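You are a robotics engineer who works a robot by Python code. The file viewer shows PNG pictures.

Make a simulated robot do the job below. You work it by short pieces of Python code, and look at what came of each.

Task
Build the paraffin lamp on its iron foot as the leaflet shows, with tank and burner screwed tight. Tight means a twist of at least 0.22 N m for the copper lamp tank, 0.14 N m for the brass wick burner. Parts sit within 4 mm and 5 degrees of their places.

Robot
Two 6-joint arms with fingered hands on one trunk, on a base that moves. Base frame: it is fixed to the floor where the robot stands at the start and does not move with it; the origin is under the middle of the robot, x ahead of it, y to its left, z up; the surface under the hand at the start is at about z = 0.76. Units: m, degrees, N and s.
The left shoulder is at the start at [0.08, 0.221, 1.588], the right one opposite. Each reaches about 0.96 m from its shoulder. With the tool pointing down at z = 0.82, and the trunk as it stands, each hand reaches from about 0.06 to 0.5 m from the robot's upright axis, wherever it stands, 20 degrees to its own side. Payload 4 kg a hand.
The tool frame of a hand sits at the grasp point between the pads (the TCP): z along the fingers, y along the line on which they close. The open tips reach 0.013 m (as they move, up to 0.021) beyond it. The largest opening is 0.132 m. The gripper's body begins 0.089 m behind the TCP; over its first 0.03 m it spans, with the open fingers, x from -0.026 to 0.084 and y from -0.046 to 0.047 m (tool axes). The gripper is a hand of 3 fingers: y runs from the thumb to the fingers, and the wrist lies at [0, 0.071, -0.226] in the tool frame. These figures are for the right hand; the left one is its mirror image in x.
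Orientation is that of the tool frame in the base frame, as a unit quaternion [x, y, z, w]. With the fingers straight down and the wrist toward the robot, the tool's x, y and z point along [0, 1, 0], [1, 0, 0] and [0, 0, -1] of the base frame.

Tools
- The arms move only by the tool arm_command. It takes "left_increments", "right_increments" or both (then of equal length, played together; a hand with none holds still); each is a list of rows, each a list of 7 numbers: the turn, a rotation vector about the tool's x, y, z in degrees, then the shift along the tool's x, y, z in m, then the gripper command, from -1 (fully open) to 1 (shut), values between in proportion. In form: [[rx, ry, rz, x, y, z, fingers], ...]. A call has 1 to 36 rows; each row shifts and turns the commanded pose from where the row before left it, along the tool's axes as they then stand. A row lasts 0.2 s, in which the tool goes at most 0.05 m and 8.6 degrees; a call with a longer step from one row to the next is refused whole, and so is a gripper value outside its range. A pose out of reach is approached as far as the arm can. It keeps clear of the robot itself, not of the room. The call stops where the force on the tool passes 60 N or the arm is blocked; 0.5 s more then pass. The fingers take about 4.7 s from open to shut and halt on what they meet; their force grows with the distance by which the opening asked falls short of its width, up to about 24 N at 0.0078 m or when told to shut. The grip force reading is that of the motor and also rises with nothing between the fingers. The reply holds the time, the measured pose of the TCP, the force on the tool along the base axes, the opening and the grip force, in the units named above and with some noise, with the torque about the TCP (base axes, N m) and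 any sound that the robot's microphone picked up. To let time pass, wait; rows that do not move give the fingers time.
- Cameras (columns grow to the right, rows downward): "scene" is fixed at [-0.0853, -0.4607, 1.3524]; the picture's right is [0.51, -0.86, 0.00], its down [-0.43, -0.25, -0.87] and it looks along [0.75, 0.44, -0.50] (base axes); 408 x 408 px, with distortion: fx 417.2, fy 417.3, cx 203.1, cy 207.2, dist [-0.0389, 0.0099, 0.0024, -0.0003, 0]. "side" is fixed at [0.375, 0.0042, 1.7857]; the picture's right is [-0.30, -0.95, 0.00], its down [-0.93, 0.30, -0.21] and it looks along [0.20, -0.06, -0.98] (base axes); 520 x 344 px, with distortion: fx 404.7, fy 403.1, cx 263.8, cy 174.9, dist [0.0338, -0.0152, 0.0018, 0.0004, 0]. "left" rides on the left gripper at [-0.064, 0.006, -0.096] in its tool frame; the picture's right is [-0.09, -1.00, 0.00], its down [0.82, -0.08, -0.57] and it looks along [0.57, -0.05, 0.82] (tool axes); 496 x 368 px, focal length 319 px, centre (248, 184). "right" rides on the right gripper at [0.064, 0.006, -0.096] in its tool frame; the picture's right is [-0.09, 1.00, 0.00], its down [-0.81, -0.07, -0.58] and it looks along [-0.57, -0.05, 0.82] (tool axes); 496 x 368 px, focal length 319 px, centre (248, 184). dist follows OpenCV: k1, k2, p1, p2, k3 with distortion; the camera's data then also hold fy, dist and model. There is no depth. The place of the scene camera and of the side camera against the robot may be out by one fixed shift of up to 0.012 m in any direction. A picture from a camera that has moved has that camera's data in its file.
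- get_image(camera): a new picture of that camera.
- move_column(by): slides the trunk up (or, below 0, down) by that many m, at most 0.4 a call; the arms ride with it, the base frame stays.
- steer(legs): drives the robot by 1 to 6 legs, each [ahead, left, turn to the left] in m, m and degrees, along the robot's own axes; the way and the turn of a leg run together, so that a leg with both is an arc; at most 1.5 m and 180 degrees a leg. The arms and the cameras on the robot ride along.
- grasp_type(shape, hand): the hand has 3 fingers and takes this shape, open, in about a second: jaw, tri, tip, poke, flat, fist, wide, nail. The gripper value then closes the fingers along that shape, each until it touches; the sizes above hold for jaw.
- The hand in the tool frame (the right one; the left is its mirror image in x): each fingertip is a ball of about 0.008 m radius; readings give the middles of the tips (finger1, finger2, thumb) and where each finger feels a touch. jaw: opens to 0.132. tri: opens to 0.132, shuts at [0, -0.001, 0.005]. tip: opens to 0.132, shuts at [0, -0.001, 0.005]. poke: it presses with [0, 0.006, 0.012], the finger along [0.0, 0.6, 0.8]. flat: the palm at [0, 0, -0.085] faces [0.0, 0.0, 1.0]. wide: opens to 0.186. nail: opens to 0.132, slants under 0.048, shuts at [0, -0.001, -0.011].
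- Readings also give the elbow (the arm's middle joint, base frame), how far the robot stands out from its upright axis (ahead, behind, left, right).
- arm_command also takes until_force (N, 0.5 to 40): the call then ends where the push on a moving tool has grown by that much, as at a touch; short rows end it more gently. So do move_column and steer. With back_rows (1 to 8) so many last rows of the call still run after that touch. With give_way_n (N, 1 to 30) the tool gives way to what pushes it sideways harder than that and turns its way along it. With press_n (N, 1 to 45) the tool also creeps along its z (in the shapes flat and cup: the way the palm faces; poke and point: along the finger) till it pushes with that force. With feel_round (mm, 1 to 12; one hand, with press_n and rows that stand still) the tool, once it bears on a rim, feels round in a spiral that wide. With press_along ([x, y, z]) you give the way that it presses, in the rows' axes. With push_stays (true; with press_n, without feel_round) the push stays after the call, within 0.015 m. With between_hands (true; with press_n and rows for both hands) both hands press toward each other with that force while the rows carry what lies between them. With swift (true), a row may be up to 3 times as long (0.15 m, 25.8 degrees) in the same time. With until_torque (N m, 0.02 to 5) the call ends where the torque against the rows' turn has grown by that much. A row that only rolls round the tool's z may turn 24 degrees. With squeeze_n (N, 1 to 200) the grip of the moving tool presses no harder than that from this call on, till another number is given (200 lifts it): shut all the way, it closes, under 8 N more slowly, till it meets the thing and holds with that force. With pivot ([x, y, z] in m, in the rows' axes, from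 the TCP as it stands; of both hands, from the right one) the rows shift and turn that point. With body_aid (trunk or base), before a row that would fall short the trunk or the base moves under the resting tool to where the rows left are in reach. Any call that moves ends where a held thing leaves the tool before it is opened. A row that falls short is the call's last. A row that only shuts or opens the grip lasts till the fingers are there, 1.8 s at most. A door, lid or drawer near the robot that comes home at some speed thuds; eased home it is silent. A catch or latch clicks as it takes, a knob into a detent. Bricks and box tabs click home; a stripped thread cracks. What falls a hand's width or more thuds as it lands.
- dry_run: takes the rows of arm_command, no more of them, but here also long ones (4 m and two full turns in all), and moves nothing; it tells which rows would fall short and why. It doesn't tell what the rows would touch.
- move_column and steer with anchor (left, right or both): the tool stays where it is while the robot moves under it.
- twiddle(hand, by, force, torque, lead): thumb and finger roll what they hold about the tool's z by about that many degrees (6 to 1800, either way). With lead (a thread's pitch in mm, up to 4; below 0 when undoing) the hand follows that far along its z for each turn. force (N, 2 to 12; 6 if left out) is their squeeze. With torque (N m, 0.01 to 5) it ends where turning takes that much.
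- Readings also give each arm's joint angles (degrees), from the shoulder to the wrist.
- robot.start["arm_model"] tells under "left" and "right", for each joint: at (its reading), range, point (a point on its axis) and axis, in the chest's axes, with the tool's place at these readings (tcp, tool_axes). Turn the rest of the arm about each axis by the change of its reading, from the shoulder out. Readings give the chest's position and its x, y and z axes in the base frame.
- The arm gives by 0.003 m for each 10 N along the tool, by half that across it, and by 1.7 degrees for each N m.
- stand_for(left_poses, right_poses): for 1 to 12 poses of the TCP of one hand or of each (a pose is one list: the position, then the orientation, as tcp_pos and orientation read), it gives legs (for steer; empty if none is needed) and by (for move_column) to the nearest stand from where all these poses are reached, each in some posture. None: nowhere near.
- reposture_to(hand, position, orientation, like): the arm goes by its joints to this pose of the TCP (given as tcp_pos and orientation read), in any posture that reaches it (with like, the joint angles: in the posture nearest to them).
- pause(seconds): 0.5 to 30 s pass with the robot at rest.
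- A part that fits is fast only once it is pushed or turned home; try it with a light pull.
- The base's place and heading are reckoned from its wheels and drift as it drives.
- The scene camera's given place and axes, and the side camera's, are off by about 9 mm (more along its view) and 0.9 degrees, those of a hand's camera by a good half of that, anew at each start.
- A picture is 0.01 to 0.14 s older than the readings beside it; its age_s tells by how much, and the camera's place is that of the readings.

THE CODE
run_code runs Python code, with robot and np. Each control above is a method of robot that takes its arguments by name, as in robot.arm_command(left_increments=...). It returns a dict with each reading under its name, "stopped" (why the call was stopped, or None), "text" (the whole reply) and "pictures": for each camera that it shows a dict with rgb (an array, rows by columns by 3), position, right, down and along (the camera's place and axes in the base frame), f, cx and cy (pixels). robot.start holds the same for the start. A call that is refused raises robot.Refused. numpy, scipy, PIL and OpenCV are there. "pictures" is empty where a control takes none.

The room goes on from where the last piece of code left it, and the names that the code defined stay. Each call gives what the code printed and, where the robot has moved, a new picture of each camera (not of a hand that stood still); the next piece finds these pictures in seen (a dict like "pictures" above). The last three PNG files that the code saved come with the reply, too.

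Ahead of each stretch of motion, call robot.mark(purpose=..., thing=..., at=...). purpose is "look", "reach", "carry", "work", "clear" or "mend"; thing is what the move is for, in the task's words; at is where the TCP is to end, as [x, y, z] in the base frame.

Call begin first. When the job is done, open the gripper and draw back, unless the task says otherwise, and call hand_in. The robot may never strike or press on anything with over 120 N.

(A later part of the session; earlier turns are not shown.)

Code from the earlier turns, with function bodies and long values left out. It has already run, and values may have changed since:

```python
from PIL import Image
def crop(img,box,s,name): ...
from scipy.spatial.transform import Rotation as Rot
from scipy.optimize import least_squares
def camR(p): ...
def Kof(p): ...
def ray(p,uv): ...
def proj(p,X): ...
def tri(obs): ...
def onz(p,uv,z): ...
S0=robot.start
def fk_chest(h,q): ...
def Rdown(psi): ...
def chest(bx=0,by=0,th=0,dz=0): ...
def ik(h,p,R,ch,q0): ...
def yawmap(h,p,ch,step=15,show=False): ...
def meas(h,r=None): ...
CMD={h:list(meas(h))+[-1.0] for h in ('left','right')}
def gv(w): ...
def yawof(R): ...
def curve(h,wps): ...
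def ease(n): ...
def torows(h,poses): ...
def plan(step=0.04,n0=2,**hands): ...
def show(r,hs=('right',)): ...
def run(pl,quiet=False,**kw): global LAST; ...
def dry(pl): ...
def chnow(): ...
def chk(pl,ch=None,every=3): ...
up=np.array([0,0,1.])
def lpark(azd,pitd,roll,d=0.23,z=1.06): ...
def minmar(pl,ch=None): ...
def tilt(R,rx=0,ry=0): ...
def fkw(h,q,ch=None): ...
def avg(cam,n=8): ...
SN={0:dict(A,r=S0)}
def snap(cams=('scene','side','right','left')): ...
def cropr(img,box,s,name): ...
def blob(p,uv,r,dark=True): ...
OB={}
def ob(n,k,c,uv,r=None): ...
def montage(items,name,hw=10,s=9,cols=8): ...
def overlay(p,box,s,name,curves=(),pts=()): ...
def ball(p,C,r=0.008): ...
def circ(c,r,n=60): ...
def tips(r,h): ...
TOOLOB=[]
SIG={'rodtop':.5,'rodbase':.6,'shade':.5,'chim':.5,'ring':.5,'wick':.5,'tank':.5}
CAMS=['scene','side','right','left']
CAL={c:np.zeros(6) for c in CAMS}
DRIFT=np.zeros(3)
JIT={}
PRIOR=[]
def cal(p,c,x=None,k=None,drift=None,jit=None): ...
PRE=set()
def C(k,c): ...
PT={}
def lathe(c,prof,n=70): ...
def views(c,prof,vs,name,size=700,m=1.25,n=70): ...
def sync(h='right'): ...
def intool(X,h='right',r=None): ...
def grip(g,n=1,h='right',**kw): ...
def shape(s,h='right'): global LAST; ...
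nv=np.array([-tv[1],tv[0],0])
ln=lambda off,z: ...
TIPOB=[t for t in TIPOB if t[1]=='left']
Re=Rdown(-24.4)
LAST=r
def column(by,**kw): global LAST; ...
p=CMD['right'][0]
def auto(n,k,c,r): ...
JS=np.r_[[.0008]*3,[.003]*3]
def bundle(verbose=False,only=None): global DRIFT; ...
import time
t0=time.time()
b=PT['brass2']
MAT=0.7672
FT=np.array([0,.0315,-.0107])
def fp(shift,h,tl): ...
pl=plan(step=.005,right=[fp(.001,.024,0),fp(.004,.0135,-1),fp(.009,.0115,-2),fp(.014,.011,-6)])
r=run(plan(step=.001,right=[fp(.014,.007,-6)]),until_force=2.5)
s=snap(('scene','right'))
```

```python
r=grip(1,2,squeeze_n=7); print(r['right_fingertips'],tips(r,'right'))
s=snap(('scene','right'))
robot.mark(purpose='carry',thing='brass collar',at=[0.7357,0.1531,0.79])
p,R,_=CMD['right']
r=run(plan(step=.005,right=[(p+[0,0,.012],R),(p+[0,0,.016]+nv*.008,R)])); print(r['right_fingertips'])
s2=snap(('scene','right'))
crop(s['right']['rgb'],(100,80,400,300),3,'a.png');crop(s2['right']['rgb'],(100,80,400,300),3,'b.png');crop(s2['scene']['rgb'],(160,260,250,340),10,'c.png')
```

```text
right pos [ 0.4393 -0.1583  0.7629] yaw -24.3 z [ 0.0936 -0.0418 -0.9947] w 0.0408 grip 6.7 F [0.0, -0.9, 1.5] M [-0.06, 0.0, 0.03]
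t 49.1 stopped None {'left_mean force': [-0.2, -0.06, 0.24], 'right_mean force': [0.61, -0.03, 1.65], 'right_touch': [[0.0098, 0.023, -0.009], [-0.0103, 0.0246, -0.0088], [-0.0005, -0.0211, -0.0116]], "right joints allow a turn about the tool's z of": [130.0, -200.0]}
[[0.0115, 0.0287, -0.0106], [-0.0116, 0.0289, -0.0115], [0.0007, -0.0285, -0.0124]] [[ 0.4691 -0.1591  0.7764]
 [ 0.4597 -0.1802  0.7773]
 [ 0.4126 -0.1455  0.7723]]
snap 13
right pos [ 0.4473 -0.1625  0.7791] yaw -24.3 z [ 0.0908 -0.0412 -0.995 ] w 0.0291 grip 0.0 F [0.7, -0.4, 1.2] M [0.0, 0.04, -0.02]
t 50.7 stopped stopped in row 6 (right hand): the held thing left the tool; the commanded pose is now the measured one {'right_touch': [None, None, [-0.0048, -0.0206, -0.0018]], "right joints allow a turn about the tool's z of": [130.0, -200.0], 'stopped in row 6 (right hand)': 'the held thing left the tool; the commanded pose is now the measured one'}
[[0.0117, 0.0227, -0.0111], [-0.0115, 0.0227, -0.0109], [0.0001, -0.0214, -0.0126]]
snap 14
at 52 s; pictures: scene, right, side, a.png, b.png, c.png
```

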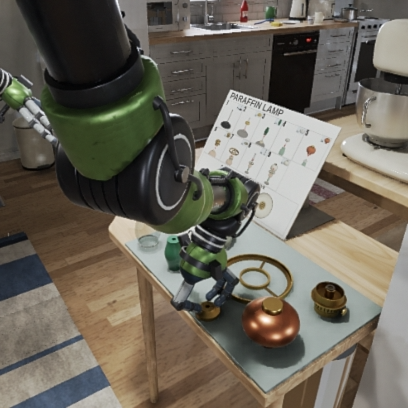

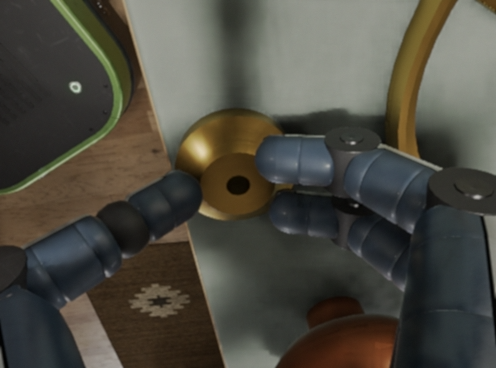

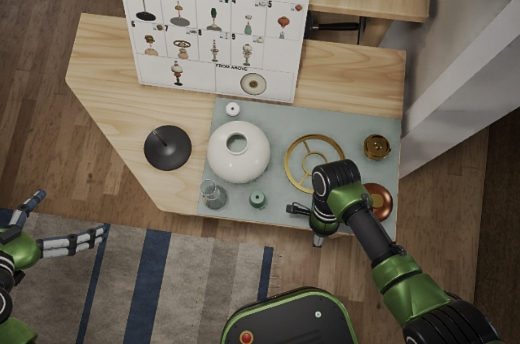

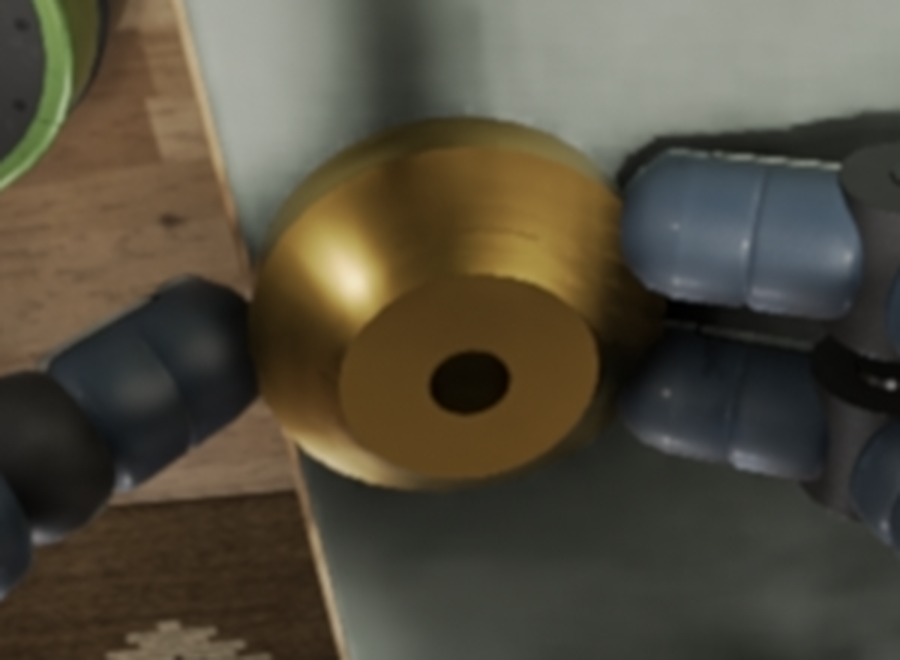

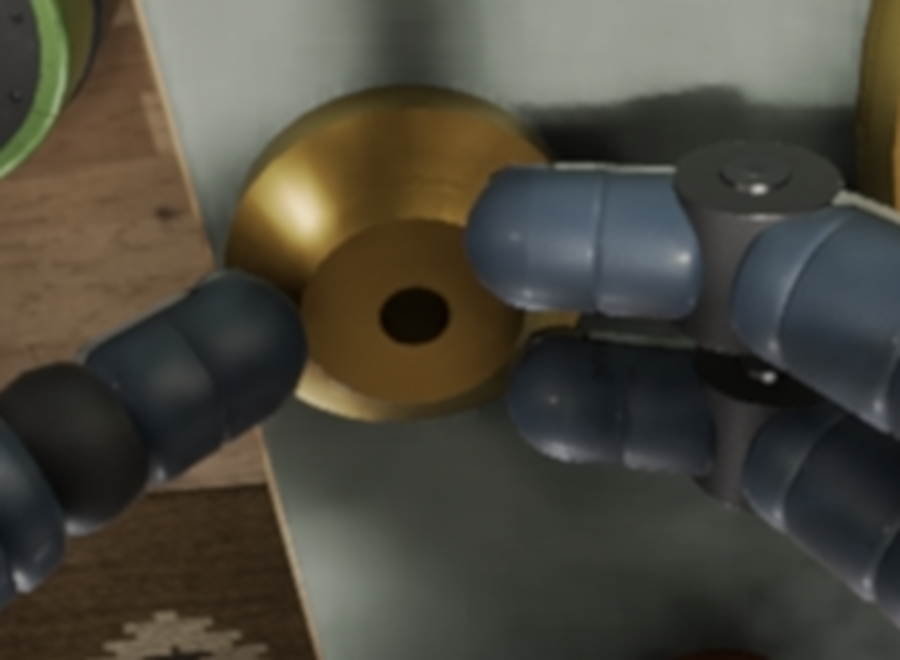

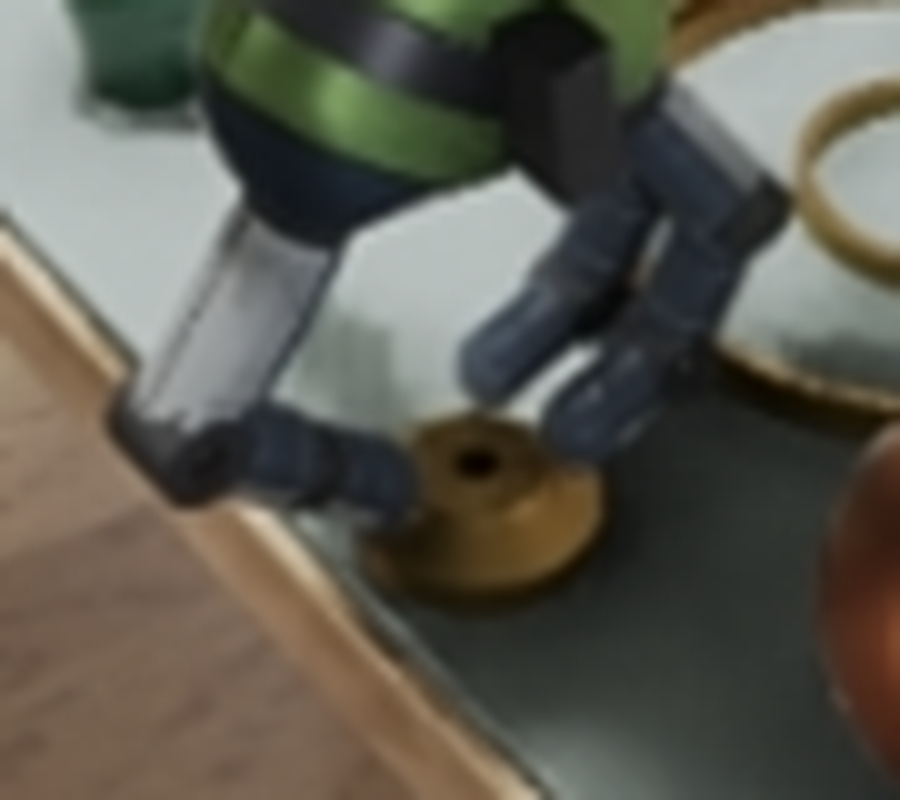

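```python
robot.mark(purpose='mend',thing='brass collar',at=[0.415,-0.148,0.757])
p,R,_=CMD['right']
r=run(plan(step=.003,n0=3,right=[(p+[0,0,.002]-nv*.003,R,gv(.047))]),squeeze_n=8)
r=grip(gv(.047),2); print(r['right_fingertips'])
s=snap(('scene','right')); k=max(SN)
def hole(k,z,guess,rr=15,c='right'):
    uv=blob(SN[k][c],proj(C(k,c),guess)[0],rr); uv=blob(SN[k][c],uv,rr); return onz(C(k,c),uv,z),uv
b,uv=hole(k,.7847,[.444,-.162,.7847]); print(b,uv,(b-PT['matNL'])@nv, onz(C(k,'scene'),blob(s['scene'],(207.8,306),2.6),.7847))
crop(s['right']['rgb'],(100,80,400,300),3,'a.png')
```

```text
right pos [ 0.4442 -0.1614  0.7819] yaw -24.3 z [ 0.093  -0.0445 -0.9947] w 0.0471 grip 0.0 F [0.7, 0.2, 0.2] M [0.01, -0.01, -0.01]
t 52.7 stopped None {"right joints allow a turn about the tool's z of": [130.0, -200.0]}
right pos [ 0.4442 -0.1614  0.782 ] yaw -24.3 z [ 0.093  -0.0445 -0.9947] w 0.0475 grip 0.0 F [1.2, 0.8, 0.4] M [-0.03, 0.02, 0.0]
t 53.2 stopped None {'left_mean force': [-0.1, 0.22, 0.01], 'right_mean force': [0.2, -0.16, -0.31], "right joints allow a turn about the tool's z of": [130.0, -200.0]}
[[0.0118, 0.0324, -0.0115], [-0.0117, 0.0309, -0.0096], [-0.0005, -0.0331, -0.0102]]
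snap 15
[ 0.444  -0.1625  0.7847] [248.8813 181.6802] 0.02641968335063779 [ 0.4438 -0.1633  0.7847]
at 53 s; pictures: scene, right, side, a.png
```

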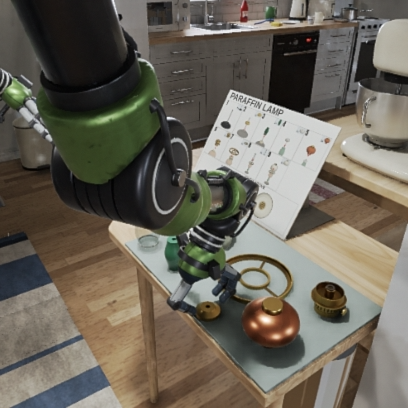

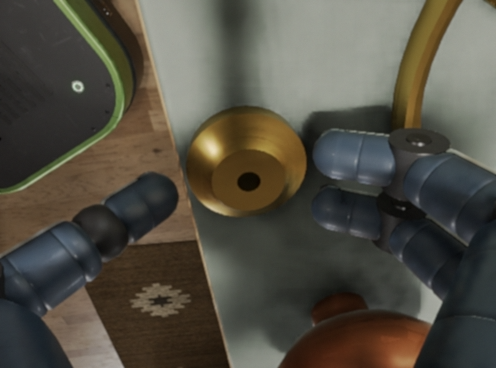

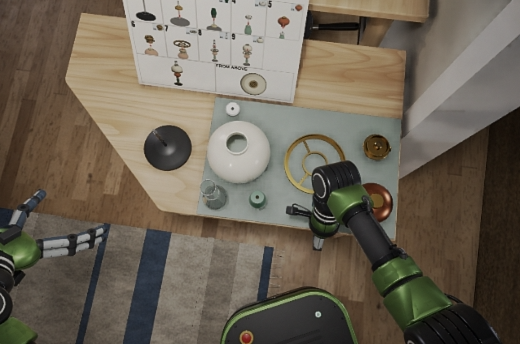

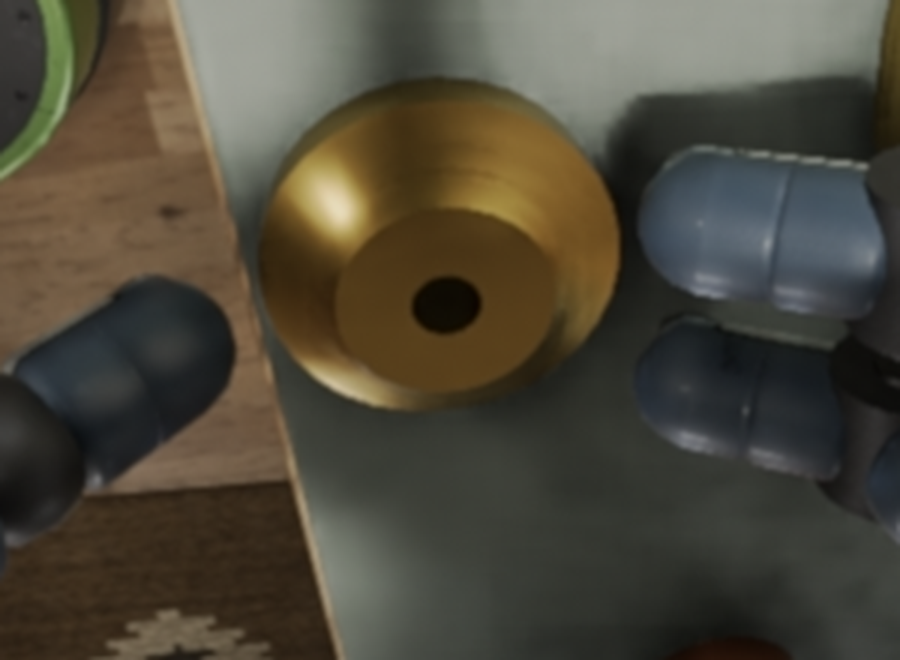

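```python
E0=b-nv*0.0266; E0[2]=MAT
def fq(sf,h,tl,ft=FT):
    R=tilt(Re,tl); return (E0+nv*sf+up*h-R@ft,R)
pl=plan(step=.005,right=[fq(.057,.019,-4),fq(.055,.012,-3),fq(.048,.0108,-6),fq(.038,.0108,-9.5)]); print(minmar(pl))
r=run(pl)
r=grip(1,2,squeeze_n=4)
def rep(r):
    p,R=meas('right',r)
    for nm,l in (('tips',r['right_fingertips']),('touch',r.get('right_touch') or [])):
        print(nm,[None if t is None else (np.array([(p+R@t-E0)@nv,(p+R@t-E0)[2]])*1e3).round(1).tolist() for t in l])
rep(r); s=snap(('scene','right')); k=max(SN)
b,uv=hole(k,.7847,E0+nv*.007+up*.0175,17); print((b-E0)@nv)
crop(s['right']['rgb'],(100,80,400,300),3,'a.png');crop(s['scene']['rgb'],(160,265,250,345),10,'b.png')
```

```text
[('right', 11, np.float64(18.1), np.float64(0.0001), array([ -8.,   8.,   0.,  57.,  16., -91.,  29.]))]
right pos [ 0.4272 -0.1552  0.7635] yaw -24.2 z [ 0.1488 -0.0723 -0.9862] w 0.0484 grip 0.0 F [1.2, -0.9, 0.4] M [0.03, -0.01, -0.01]
t 55.8 stopped None {"right joints allow a turn about the tool's z of": [120.0, -210.0]}
right pos [ 0.4268 -0.1549  0.7631] yaw -24.2 z [ 0.1488 -0.0723 -0.9862] w 0.0404 grip 4.5 F [-0.7, -1.4, 0.1] M [0.04, -0.03, 0.01]
t 56.8 stopped None {'left_mean force': [0.04, 0.24, -0.15], 'right_mean force': [0.15, 0.16, 0.25], 'right_touch': [[0.0084, 0.0228, -0.01], [-0.0095, 0.0219, -0.009], [-0.0022, -0.0213, -0.0109]], "right joints allow a turn about the tool's z of": [120.0, -210.0]}
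tips [[33.7, 12.1], [34.4, 11.4], [-21.4, 3.4]]
touch [[28.6, 9.5], [27.9, 8.4], [-15.0, 3.1]]
snap 16
0.007205054731358971
at 57 s; pictures: scene, right, side, a.png, b.png
```

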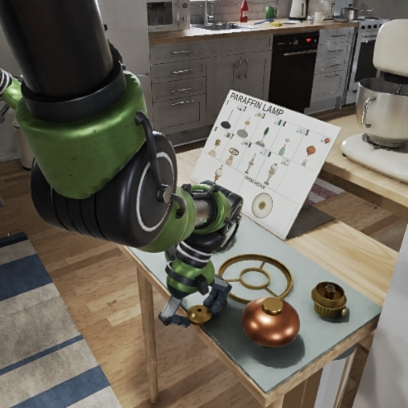

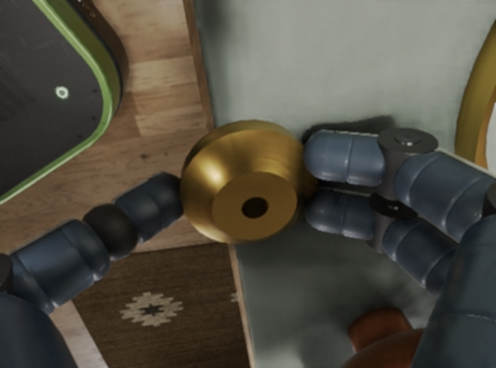

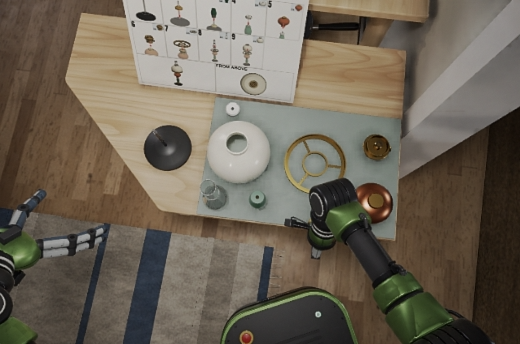

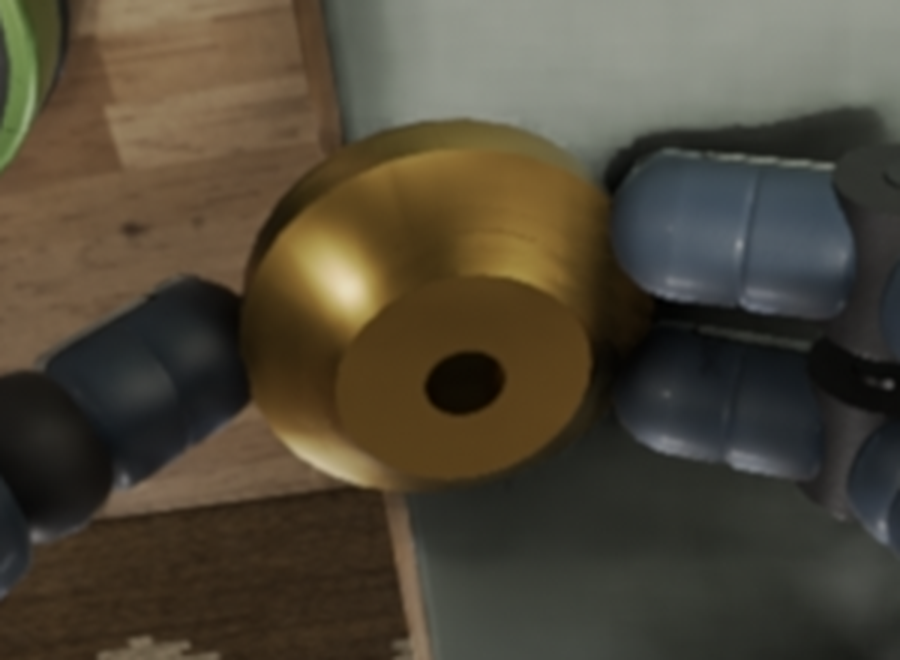

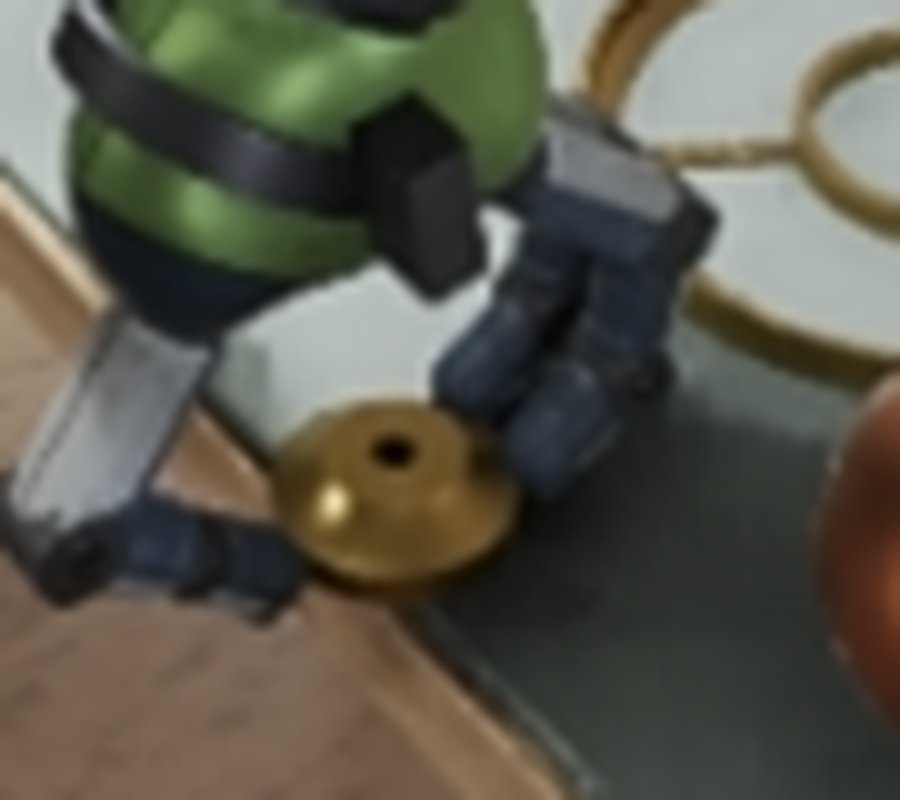

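```python
from scipy.ndimage import map_coordinates, gaussian_filter
def axR(a,b_): return Rot.from_rotvec([a,b_,0]).as_matrix()
def edgefit(p,c0,prof,free=(1,1,1,1,1),tilt0=(0,0),freeprof=None,search=(4,3,2,1.5),n=90,thr=4,masks=None,ret=False):
    # prof: list of (r, dz) circles about the axis through c0
    img=gaussian_filter(p['f32'],(.6,.6,0)); t=np.linspace(0,2*np.pi,n,endpoint=False); prof=np.array(prof,float)
    x=np.r_[c0,tilt0,prof.ravel()]; fr=np.r_[free,np.zeros(prof.size) if freeprof is None else np.ravel(freeprof)].astype(bool)
    def pts(x,dt=0):
        pr=x[5:].reshape(-1,2); return proj(p,np.vstack([np.c_[r*np.cos(t+dt),r*np.sin(t+dt),0*t+z] for r,z in pr])@axR(*x[3:5]).T+x[:3])
    v=p['position']-np.array(c0); rel=np.cos(t-np.arctan2(v[1],v[0]))
    mk=np.concatenate([np.ones(n,bool) if masks is None or masks[i] is None else (rel>masks[i][0])&(rel<=masks[i][1]) for i in range(len(prof))])
    for sr in search:
        u=pts(x); tg=pts(x,.01)-u; nr=np.c_[tg[:,1],-tg[:,0]]; nr/=np.linalg.norm(nr,axis=1)[:,None]
        ss=np.arange(-sr-.5,sr+.51,.1); Q=u[:,None]+nr[:,None]*ss[None,:,None]-.5
        I=np.stack([map_coordinates(img[...,c],[Q[...,1],Q[...,0]],order=3,mode='nearest') for c in range(3)],-1)
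        G=np.linalg.norm(I[:,10:]-I[:,:-10],axis=2); j=G.argmax(1); ok=mk&(G.max(1)>thr)&(j>0)&(j<G.shape[1]-1)&(u[:,0]>2)&(u[:,1]>2)&(u[:,0]<img.shape[1]-2)&(u[:,1]<img.shape[0]-2)
        tgt=u+nr*ss[5:-5][j][:,None]
        def res(y):
            z=x.copy(); z[fr]=y; return ((pts(z)-tgt)*nr).sum(1)[ok]
        s=least_squares(res,x[fr],loss='cauchy',f_scale=max(.3,sr/6),x_scale=.002); x[fr]=s.x
    return x[:3],x[3:5],x[5:].reshape(-1,2),(int(ok.sum()),round(float(np.median(np.abs(s.fun))),2))
def showfit(p,c,tl,prof,name=None,size=700,m=1.2):
    cs=[circ([0,0,z],r,80)@axR(*tl).T+c for r,z in prof]; u=proj(p,np.vstack(cs)); mid=(u.min(0)+u.max(0))/2; hw=(u.max(0)-u.min(0)).max()/2*m
    return overlay(p,(mid[0]-hw,mid[1]-hw,mid[0]+hw,mid[1]+hw),size/2/hw,name,cs)
def side(ims,name):
    M=Image.new('RGB',(sum(i.width for i in ims),max(i.height for i in ims))); x=0
    for i in ims: M.paste(i,(x,0)); x+=i.width
    M.save(name)
BP=[(.0043,0),(.0138,0),(.0237,-.009),(.0237,-.017)]; BM=[None,None,None,(.5,1)]
for k,c in ((2,PT['brass']),(6,PT['brass1']),(11,PT['brass2']),(15,[.444,-.1625,.7847])):
    o=edgefit(C(k,'right'),c,BP,free=(1,1,0,0,0),freeprof=[(1,0),(1,0),(1,1),(1,1)],masks=BM,thr=2); print(k,o[0],o[2].ravel(),o[3])
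```

```text
2 [ 0.4546 -0.1662  0.7847] [ 0.0043  0.      0.0138  0.      0.0238 -0.0081  0.0231 -0.0176] (289, 0.11)
6 [ 0.4527 -0.1661  0.7847] [ 0.0043  0.      0.0138  0.      0.0238 -0.008   0.0238 -0.0155] (294, 0.1)
11 [ 0.4505 -0.1637  0.7847] [ 0.0043  0.      0.0139  0.      0.024  -0.0078  0.0237 -0.0161] (289, 0.1)
15 [ 0.444  -0.1627  0.7847] [ 0.0043  0.      0.0139  0.      0.0239 -0.0079  0.0237 -0.016 ] (286, 0.1)
at 57 s; pictures: none, as the robot has not moved
```

```python
BP=[(.0043,0),(.01385,0),(.02385,-.008),(.02385,-.016)]
def collar(k,c0,tl0=(0,0),name='a.png'):
    c,tl,_,q=edgefit(C(k,'right'),c0,BP,tilt0=tl0,masks=BM,thr=2,search=(7,5,3,2,1.5)); ax=axR(*tl)[:,2]
    print('top',c,'s,h',(c-E0)@nv,c[2]-MAT,'axis',ax,'tip deg',np.degrees(-ax@nv),q)
    B=c-ax*.016
    print('tips r,h in collar',[(round(np.linalg.norm(np.cross(t-B,ax))*1e3,1),round((t-B)@ax*1e3,1)) for t in tips(SN[k]['r'],'right')])
    if name: showfit(C(k,'right'),c,tl,BP,name)
    return c,tl
collar(13,[.4395,-.159,.7847],name=None)
c,tl=collar(16,b)
```

```text
top [ 0.4417 -0.1597  0.7846] s,h 0.023371886679248808 0.017385778269014218 axis [0.0105 0.0039 0.9999] tip deg -0.45628863099904693 (273, 0.11)
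tips r,h in collar [(np.float64(27.4), np.float64(8.1)), (np.float64(27.2), np.float64(8.8)), (np.float64(32.4), np.float64(3.5))]
top [ 0.4267 -0.1539  0.7844] s,h 0.007254876548216431 0.017219605636019653 axis [-0.0016  0.01    0.9999] tip deg 0.32149563948724175 (278, 0.19)
tips r,h in collar [(np.float64(28.8), np.float64(10.8)), (np.float64(29.9), np.float64(9.9)), (np.float64(28.7), np.float64(2.3))]
at 57 s; pictures: a.png
```

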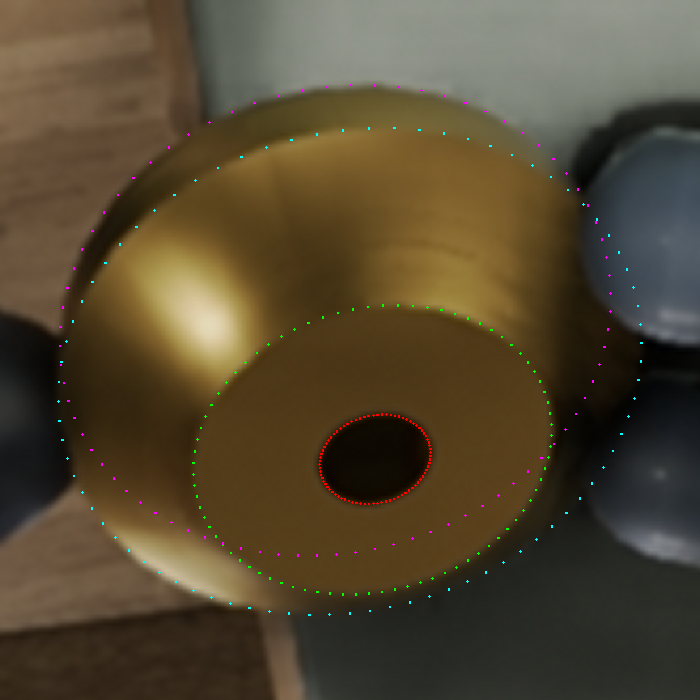

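```python
MOUNT={}
for h in ('left','right'):
    p,R=meas(h,S0); pc=S0['pictures'][h]; MOUNT[h]=(R.T@(pc['position']-p),R.T@camR(pc)); print(MOUNT[h])
def ptool(pic,h='right'):
    R=camR(pic)@MOUNT[h][1].T; return np.array(pic['position'])-R@MOUNT[h][0],R
for k in SN:
    p,R=ptool(SN[k]['right']); p2,R2=meas('right',SN[k]['r']); print(k,p,((p-p2)*1e3).round(1),np.degrees(Rot.from_matrix(R2.T@R).as_rotvec()).round(2),SN[k]['right'].get('sd'))
print(CMD['right'][0])
```

```text
(array([-0.0631,  0.005 , -0.098 ]), array([[-0.0921,  0.8157,  0.5711],
       [-0.9957, -0.0752, -0.0532],
       [-0.0005, -0.5735,  0.8192]]))
(array([ 0.0643,  0.0062, -0.0962]), array([[-0.0912, -0.8141, -0.5736],
       [ 0.9958, -0.0733, -0.0543],
       [ 0.0021, -0.5761,  0.8173]]))
0 [ 0.5758 -0.3595  0.9736] [0. 0. 0.] [ 0. -0.  0.] None
1 [ 0.4493 -0.1596  0.875 ] [0.2 1.9 1.3] [-0.07  0.05  0.1 ] [0. 0. 0.]
2 [ 0.456  -0.1663  0.7819] [1.1 0.1 0.4] [-0.16  0.11 -0.1 ] [0. 0. 0.]
3 [ 0.4555 -0.1648  0.7845] [-0.8  1.2  0.4] [-0.31  0.04  0.04] [0. 0. 0.]
4 [ 0.4554 -0.1666  0.7971] [ 0.8 -1.2  1.4] [-0.1   0.04  0.14] [0. 0. 0.]
5 [ 0.4536 -0.1675  0.8044] [ 2.3  0.8 -1.3] [-0.11  0.02  0.13] [0. 0. 0.]
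6 [ 0.4552 -0.1676  0.7686] [1.  0.1 0.5] [-0.15 -0.03  0.06] [0. 0. 0.]
7 [ 0.4543 -0.1683  0.766 ] [ 1.4 -0.7 -0.5] [-0.12 -0.05  0.13] [0. 0. 0.]
8 [ 0.454  -0.1683  0.7669] [ 1.2 -1.3  2.7] [-0.07  0.1   0.13] [0. 0. 0.]
9 [ 0.4535 -0.1675  0.7809] [-0.7  0.2  0.2] [-0.21  0.13  0.21] [0. 0. 0.]
10 [ 0.4535 -0.1675  0.7809] [-0.7  0.2  0.2] [-0.21  0.13  0.21] [0. 0. 0.]
11 [ 0.4526 -0.1676  0.7955] [-0.7 -0.2  0.1] [-0.27 -0.    0.27] [0. 0. 0.]
12 [ 0.44   -0.1596  0.7625] [ 0.5 -1.5 -0.4] [-0.23  0.06  0.13] [0. 0. 0.]
13 [ 0.4398 -0.1598  0.7625] [ 0.5 -1.5 -0.4] [-0.24  0.05  0.16] [0. 0. 0.]
14 [ 0.4462 -0.1624  0.7804] [-1.1  0.1  1.3] [-0.35  0.19  0.13] [0. 0. 0.]
15 [ 0.4437 -0.1607  0.7815] [-0.5  0.7 -0.5] [-0.    0.19  0.16] [0. 0. 0.]
16 [ 0.4266 -0.1544  0.7629] [-0.2  0.5 -0.2] [-0.21  0.21  0.22] [0. 0. 0.]
[ 0.4277 -0.1551  0.7622]
at 57 s; pictures: none, as the robot has not moved
```

```python
a_=np.radians(5.3); s35,c35=np.sin(np.radians(35)),np.cos(np.radians(35))
for h,sg in (('right',1),('left',-1)):
    al=np.array([-sg*s35*np.cos(a_),-s35*np.sin(a_),c35]); rt=np.array([-np.sin(a_),sg*np.cos(a_),0]); MOUNT[h]=(np.array([.064*sg,.006,-.096]),np.array([rt,np.cross(al,rt),al]).T)
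def fuse(S):
    S['r']=dict(S['r'])
    for h in ('left','right'):
        if h in S and not S[h].get('fused'):
            p,R=ptool(S[h],h); p2,R2=meas(h,S['r']); p=(p+p2)/2; R=Rot.from_matrix([R,R2]).mean().as_matrix()
            S[h]['position']=p+R@MOUNT[h][0]; S[h]['right'],S[h]['down'],S[h]['along']=(R@MOUNT[h][1]).T; S[h]['fused']=True
            S['r'][h+'_tcp_pos']=p; S['r'][h+'_orientation']=Rot.from_matrix(R).as_quat()
for k in SN: fuse(SN[k])
def snap(cams=('scene','side','right','left'),n=6):
    global K
    K=max(SN)+1; SN[K]={c:avg(c,n) for c in cams}; SN[K]['r']={a:b for a,b in LAST.items() if a!='pictures'}; fuse(SN[K]); SN[K]['cmd']=list(CMD['right'])
    p,R=meas('right',SN[K]['r']); print('snap',K,'pos',p,'meas-cmd mm',((p-CMD['right'][0])*1e3).round(1),np.degrees(Rot.from_matrix(R@CMD['right'][1].T).as_rotvec()).round(2)); return SN[K]
JS=np.r_[[.0005]*3,[.002]*3]
bundle()
collar(13,[.4395,-.159,.7847],name=None); collar(8,[.453,-.167,.7847],name=None)
c,tl=collar(16,b,name=None)
```

```text
cost 13.68126041903207 n 97 drift [-0.  0. -0.]
scene [ 0.0201 -0.5502 10.3053] [-0.2031  0.3494 -0.158 ] sd [3.1062 3.275  2.5151]
side [-0.4668 -5.48   -4.597 ] [ 0.223   0.0551 -0.6556] sd [3.7563 4.2277 2.6871]
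right [ 1.1066  2.0823 -5.8336] [-0.061  -0.091  -0.0095] sd [0.6937 0.7822 1.0716]
left [ 6.0219 -0.2078  2.4764] [0.2271 0.1909 0.0719] sd [1.0855 0.9553 1.215 ]
brass [ 0.4545 -0.1664  0.7851] [0.5 0.5 1.1] []
brass1 [ 0.4526 -0.1663  0.7851] [0.6 0.5 1.1] []
brass2 [ 0.4504 -0.1639  0.7851] [0.6 0.5 1.1] []
chim [0.5631 0.0673 0.9473] [0.8 1.2 1. ] []
green [ 0.529  -0.0301  0.8443] [0.8 0.8 1. ] []
ring [ 0.5798 -0.201   0.776 ] [1.6 1.  2.1] []
rodbase [0.7356 0.1536 0.7923] [1.2 1.2 1.5] []
rodtop [0.7356 0.1535 0.9101] [1.2 1.2 1.2] []
shade [ 0.6601 -0.0203  0.8824] [1.1 1.1 1.2] []
tank [ 0.4382 -0.2917  0.8566] [1.3 0.9 1.9] []
white [ 0.7847 -0.0386  0.7833] [1.3 1.1 1.4] []
wick [ 0.5707 -0.3583  0.8232] [0.9 0.8 1.8] []
{(1, 'right'): [-0.4, -0.1, -0.1], (2, 'right'): [0.2, 0.2, 0.2], (5, 'right'): [0.2, -0.1, 0.1], (6, 'right'): [-0.3, 0.2, -0.1], (11, 'left'): [-0.0, 0.1, 0.0], (11, 'right'): [0.0, -0.0, 0.0]}
top [ 0.4411 -0.1593  0.7857] s,h 0.02258428673418079 0.01848463058567984 axis [0.0108 0.0029 0.9999] tip deg -0.49260727357224154 (273, 0.12)
tips r,h in collar [(np.float64(28.3), np.float64(7.0)), (np.float64(28.7), np.float64(7.8)), (np.float64(31.0), np.float64(2.3))]
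top [ 0.4519 -0.1671  0.7856] s,h 0.03569792798488528 0.01841814756506721 axis [0.0004 0.0037 1.    ] tip deg 0.06901050354736539 (281, 0.11)
tips r,h in collar [(np.float64(28.8), np.float64(7.6)), (np.float64(29.1), np.float64(8.0)), (np.float64(30.0), np.float64(9.4))]
top [ 0.4263 -0.1544  0.7854] s,h 0.007147427341610517 0.018207679462726167 axis [-0.0012  0.0108  0.9999] tip deg 0.3192880929186621 (278, 0.19)
tips r,h in collar [(np.float64(29.1), np.float64(9.9)), (np.float64(29.5), np.float64(9.0)), (np.float64(28.8), np.float64(1.4))]
at 57 s; pictures: none, as the robot has not moved
```

```python
PRIOR.append(lambda X:(X['brass'][2]-0.7833)/.0004)
bundle()
FT2=np.array([0,.0283,-.011])
p,R,_=CMD['right']; w=p+R@FT2-E0; print(w@nv,w[2])
r=run(plan(step=.002,right=[fq(.028,.0108,-10,FT2),fq(.0245,.0103,-15,FT2)]))
rep(r); s=snap(('scene','right'))
c,tl=collar(K,c-nv*.012+[0,0,-.002],np.cross(up,-nv)[:2]*np.radians(6))
crop(s['scene']['rgb'],(160,265,250,345),10,'b.png')
```

```text
cost 14.927427225544148 n 98 drift [0. 0. 0.]
scene [0.5753 1.1842 9.7635] [-0.1433  0.3213 -0.1067] sd [3.0948 3.0959 2.4968]
side [ 0.251  -5.3448 -4.4471] [ 0.2254  0.0085 -0.6303] sd [3.7366 4.2333 2.6875]
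right [ 1.1434  1.553  -5.2356] [-0.0676 -0.0929  0.016 ] sd [0.6937 0.7099 1.    ]
left [ 6.0317 -0.1964  2.4268] [0.2762 0.2107 0.1311] sd [1.0842 0.9549 1.2111]
brass [ 0.4547 -0.1663  0.7835] [0.5 0.5 0.4] []
brass1 [ 0.4529 -0.166   0.7835] [0.6 0.5 0.4] []
brass2 [ 0.4504 -0.164   0.7835] [0.6 0.5 0.4] []
chim [0.5632 0.0673 0.9467] [0.8 1.2 0.9] []
green [ 0.529  -0.0301  0.8435] [0.8 0.8 0.8] []
ring [ 0.58   -0.2011  0.7747] [1.6 1.  2. ] []
rodbase [0.7358 0.1537 0.7917] [1.2 1.2 1.5] []
rodtop [0.7358 0.1537 0.9096] [1.2 1.2 1.1] []
shade [ 0.6602 -0.0203  0.8816] [1.1 1.1 1.1] []
tank [ 0.4382 -0.292   0.8552] [1.3 0.9 1.7] []
white [ 0.785  -0.0385  0.7824] [1.3 1.1 1.3] []
wick [ 0.5708 -0.3585  0.8218] [0.9 0.8 1.6] []
{(1, 'right'): [-0.4, -0.1, -0.1], (2, 'right'): [0.1, 0.1, 0.1], (5, 'right'): [0.2, -0.1, 0.1], (6, 'right'): [-0.3, 0.1, -0.2], (11, 'left'): [-0.1, 0.1, 0.0], (11, 'right'): [0.1, 0.1, -0.1]}
0.03479437199007647 0.01056773334170702
right pos [ 0.4198 -0.1506  0.7618] yaw -24.4 z [ 0.2396 -0.112  -0.9644] w 0.0404 grip 3.9 F [0.5, 0.3, 4.4] M [0.0, -0.01, 0.04]
t 60.9 stopped None {'right_touch': [[0.0085, 0.0227, -0.0099], [-0.0096, 0.0236, -0.0092], [-0.0022, -0.0214, -0.0113]], "right joints allow a turn about the tool's z of": [120.0, -210.0]}
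tips [[23.8, 13.3], [24.5, 12.7], [-31.6, -0.4]]
touch [[18.9, 10.1], [19.9, 9.7], [-24.0, -0.2]]
snap 17 pos [ 0.4195 -0.1509  0.7616] meas-cmd mm [-0.4  0.6  2.1] [-0.33 -0.16  0.01]
top [ 0.418  -0.1505  0.7842] s,h -0.0020421659708879333 0.01697074124121256 axis [-0.0369  0.0265  0.999 ] tip deg 2.551348288657707 (274, 0.2)
tips r,h in collar [(np.float64(28.4), np.float64(11.1)), (np.float64(28.7), np.float64(10.2)), (np.float64(30.5), np.float64(-0.2))]
at 61 s; pictures: scene, right, side, a.png, b.png
```

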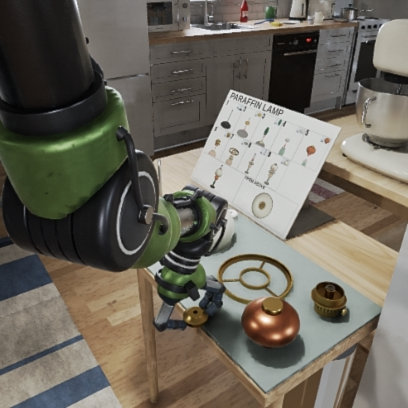

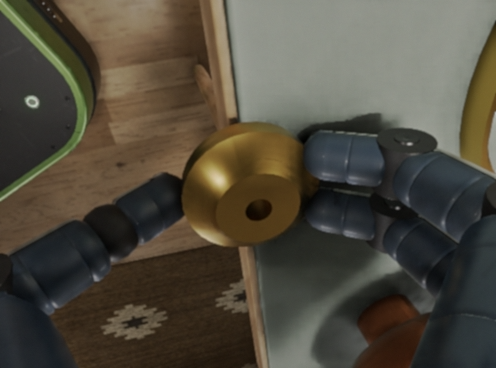

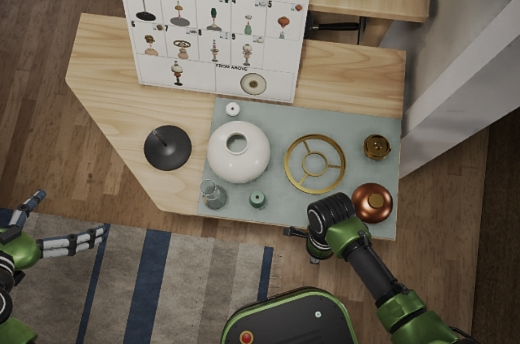

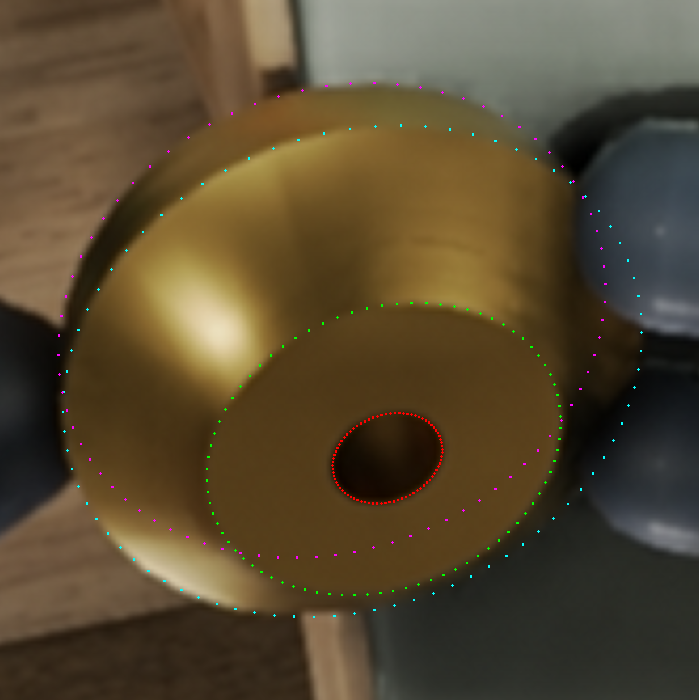

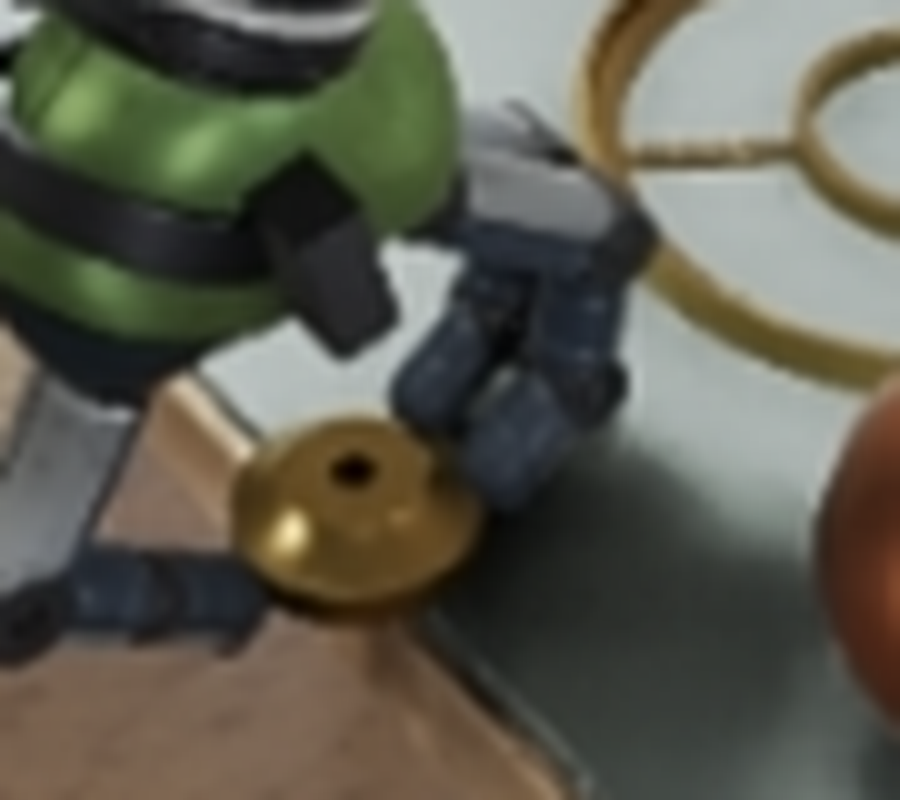

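```python
r=run(plan(step=.0015,right=[fq(.019,.0103,-16,FT2),fq(.017,.0103,-20,FT2)]),squeeze_n=6)
rep(r); s=snap(('scene','right'))
c,tl=collar(K,c-nv*.009+[0,0,-.003],np.cross(up,-nv)[:2]*np.radians(11))
crop(s['scene']['rgb'],(160,265,250,345),10,'b.png')
```

```text
right pos [ 0.4145 -0.1469  0.7589] yaw -24.4 z [ 0.3178 -0.1442 -0.9371] w 0.0405 grip 6.0 F [1.4, -0.7, 2.9] M [0.0, -0.01, 0.01]
t 65.1 stopped None {'right_touch': [[0.0079, 0.0217, -0.0129], [-0.0096, 0.0236, -0.0128], [-0.0026, -0.0214, -0.0121]], "right joints allow a turn about the tool's z of": [110.0, -220.0]}
tips [[14.6, 12.3], [17.7, 13.5], [-37.3, -6.9]]
touch [[9.1, 11.4], [10.9, 11.9], [-31.0, -4.4]]
snap 18 pos [ 0.4138 -0.1476  0.7589] meas-cmd mm [-0.7  1.6  1.4] [-0.23 -0.35  0.  ]
top [ 0.4087 -0.1459  0.7822] s,h -0.0124588037704471 0.015021200155565517 axis [-0.2123  0.1062  0.9714] tip deg 13.589872519676739 (273, 0.2)
tips r,h in collar [(np.float64(28.0), np.float64(7.2)), (np.float64(30.7), np.float64(7.4)), (np.float64(29.6), np.float64(0.8))]
at 65 s; pictures: scene, right, side, a.png, b.png
```

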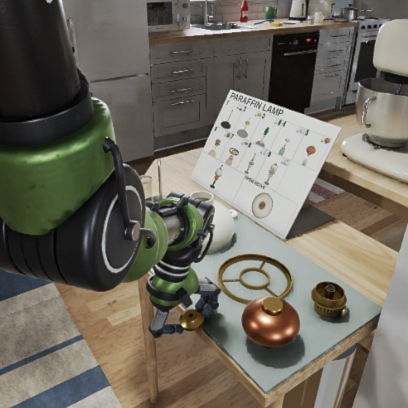

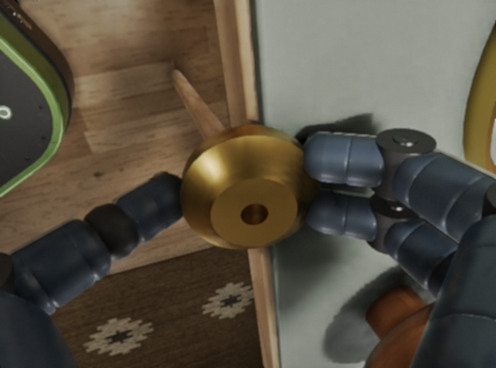

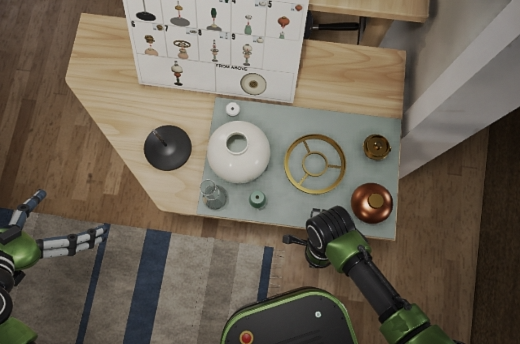

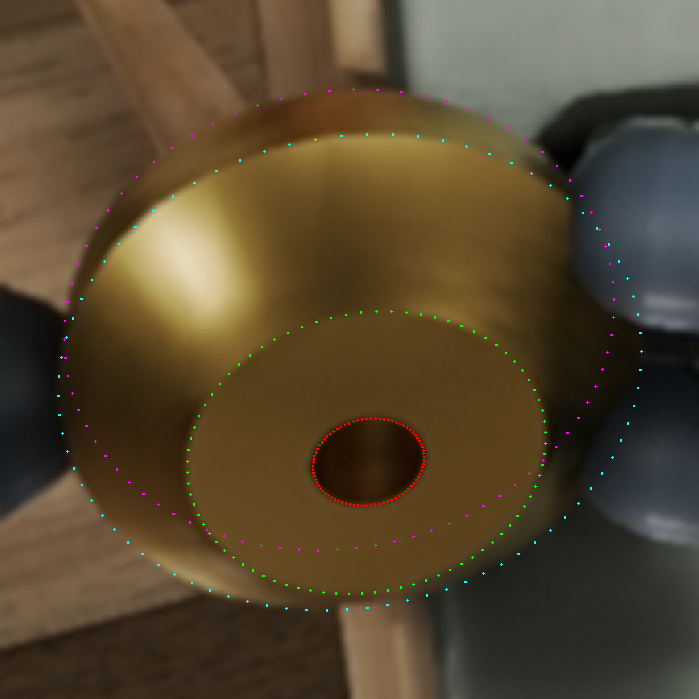

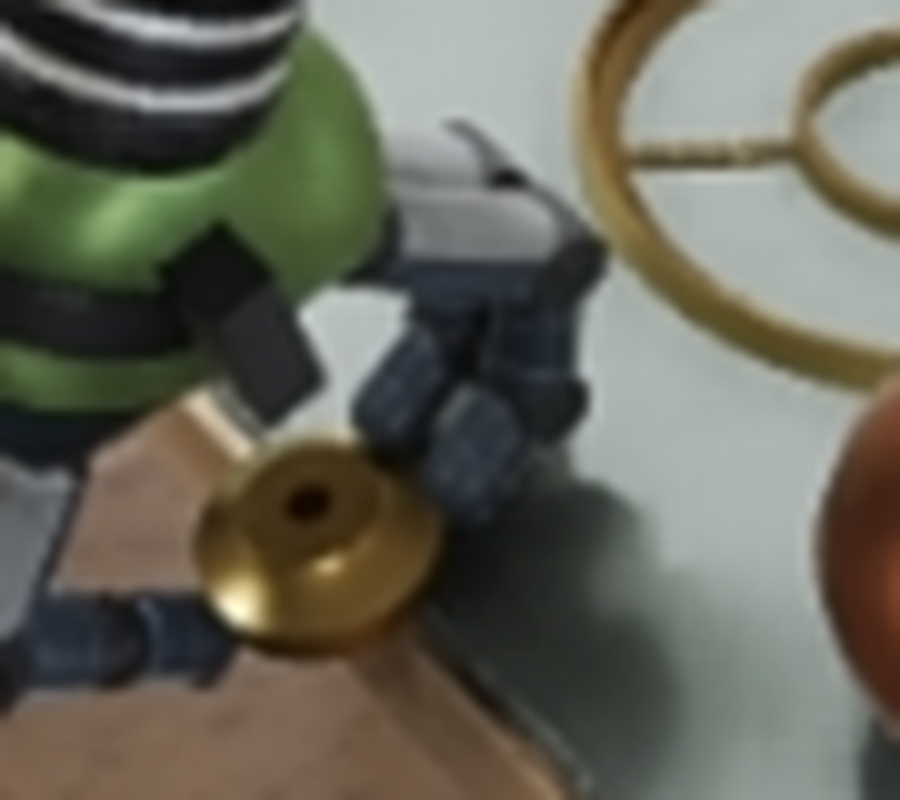

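```python
r=run(plan(step=.0015,right=[fq(.0165,.0087,-21,FT2)]))
r=grip(1,2,squeeze_n=14)
rep(r); s=snap(('scene','right'))
c,tl=collar(K,c-nv*.001,tl*1.25)
```

```text
right pos [ 0.414  -0.147   0.7573] yaw -24.3 z [ 0.3293 -0.1478 -0.9326] w 0.0406 grip 5.9 F [1.2, 0.1, 2.9] M [-0.02, -0.01, 0.01]
t 65.8 stopped None {'right_touch': [[0.0082, 0.0229, -0.0119], [-0.0095, 0.0235, -0.0121], [-0.0012, -0.0212, -0.0125]], "right joints allow a turn about the tool's z of": [110.0, -230.0]}
right pos [ 0.4139 -0.147   0.7569] yaw -24.4 z [ 0.3309 -0.1467 -0.9322] w 0.0395 grip 14.6 F [-0.2, 0.8, 1.5] M [-0.05, 0.02, 0.0]
t 66.3 stopped None {'left_mean force': [0.02, 0.37, -0.01], 'right_mean force': [0.31, 0.72, 2.37], 'right_touch': [[0.009, 0.0227, -0.0132], [-0.0101, 0.0227, -0.0123], [-0.0008, -0.0212, -0.014]], "right joints allow a turn about the tool's z of": [110.0, -230.0]}
tips [[13.8, 10.7], [14.9, 11.6], [-37.0, -8.3]]
touch [[9.1, 10.2], [9.5, 9.4], [-32.1, -4.9]]
snap 19 pos [ 0.4137 -0.1472  0.7567] meas-cmd mm [-0.7  1.8  1.2] [-0.01 -0.26  0.05]
top [ 0.4071 -0.1453  0.7815] s,h -0.014104629398016233 0.014324723249119264 axis [-0.2706  0.1271  0.9543] tip deg 17.130382176495356 (276, 0.21)
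tips r,h in collar [(np.float64(28.2), np.float64(4.0)), (np.float64(29.2), np.float64(4.5)), (np.float64(28.8), np.float64(1.0))]
at 66 s; pictures: scene, side, a.png
```

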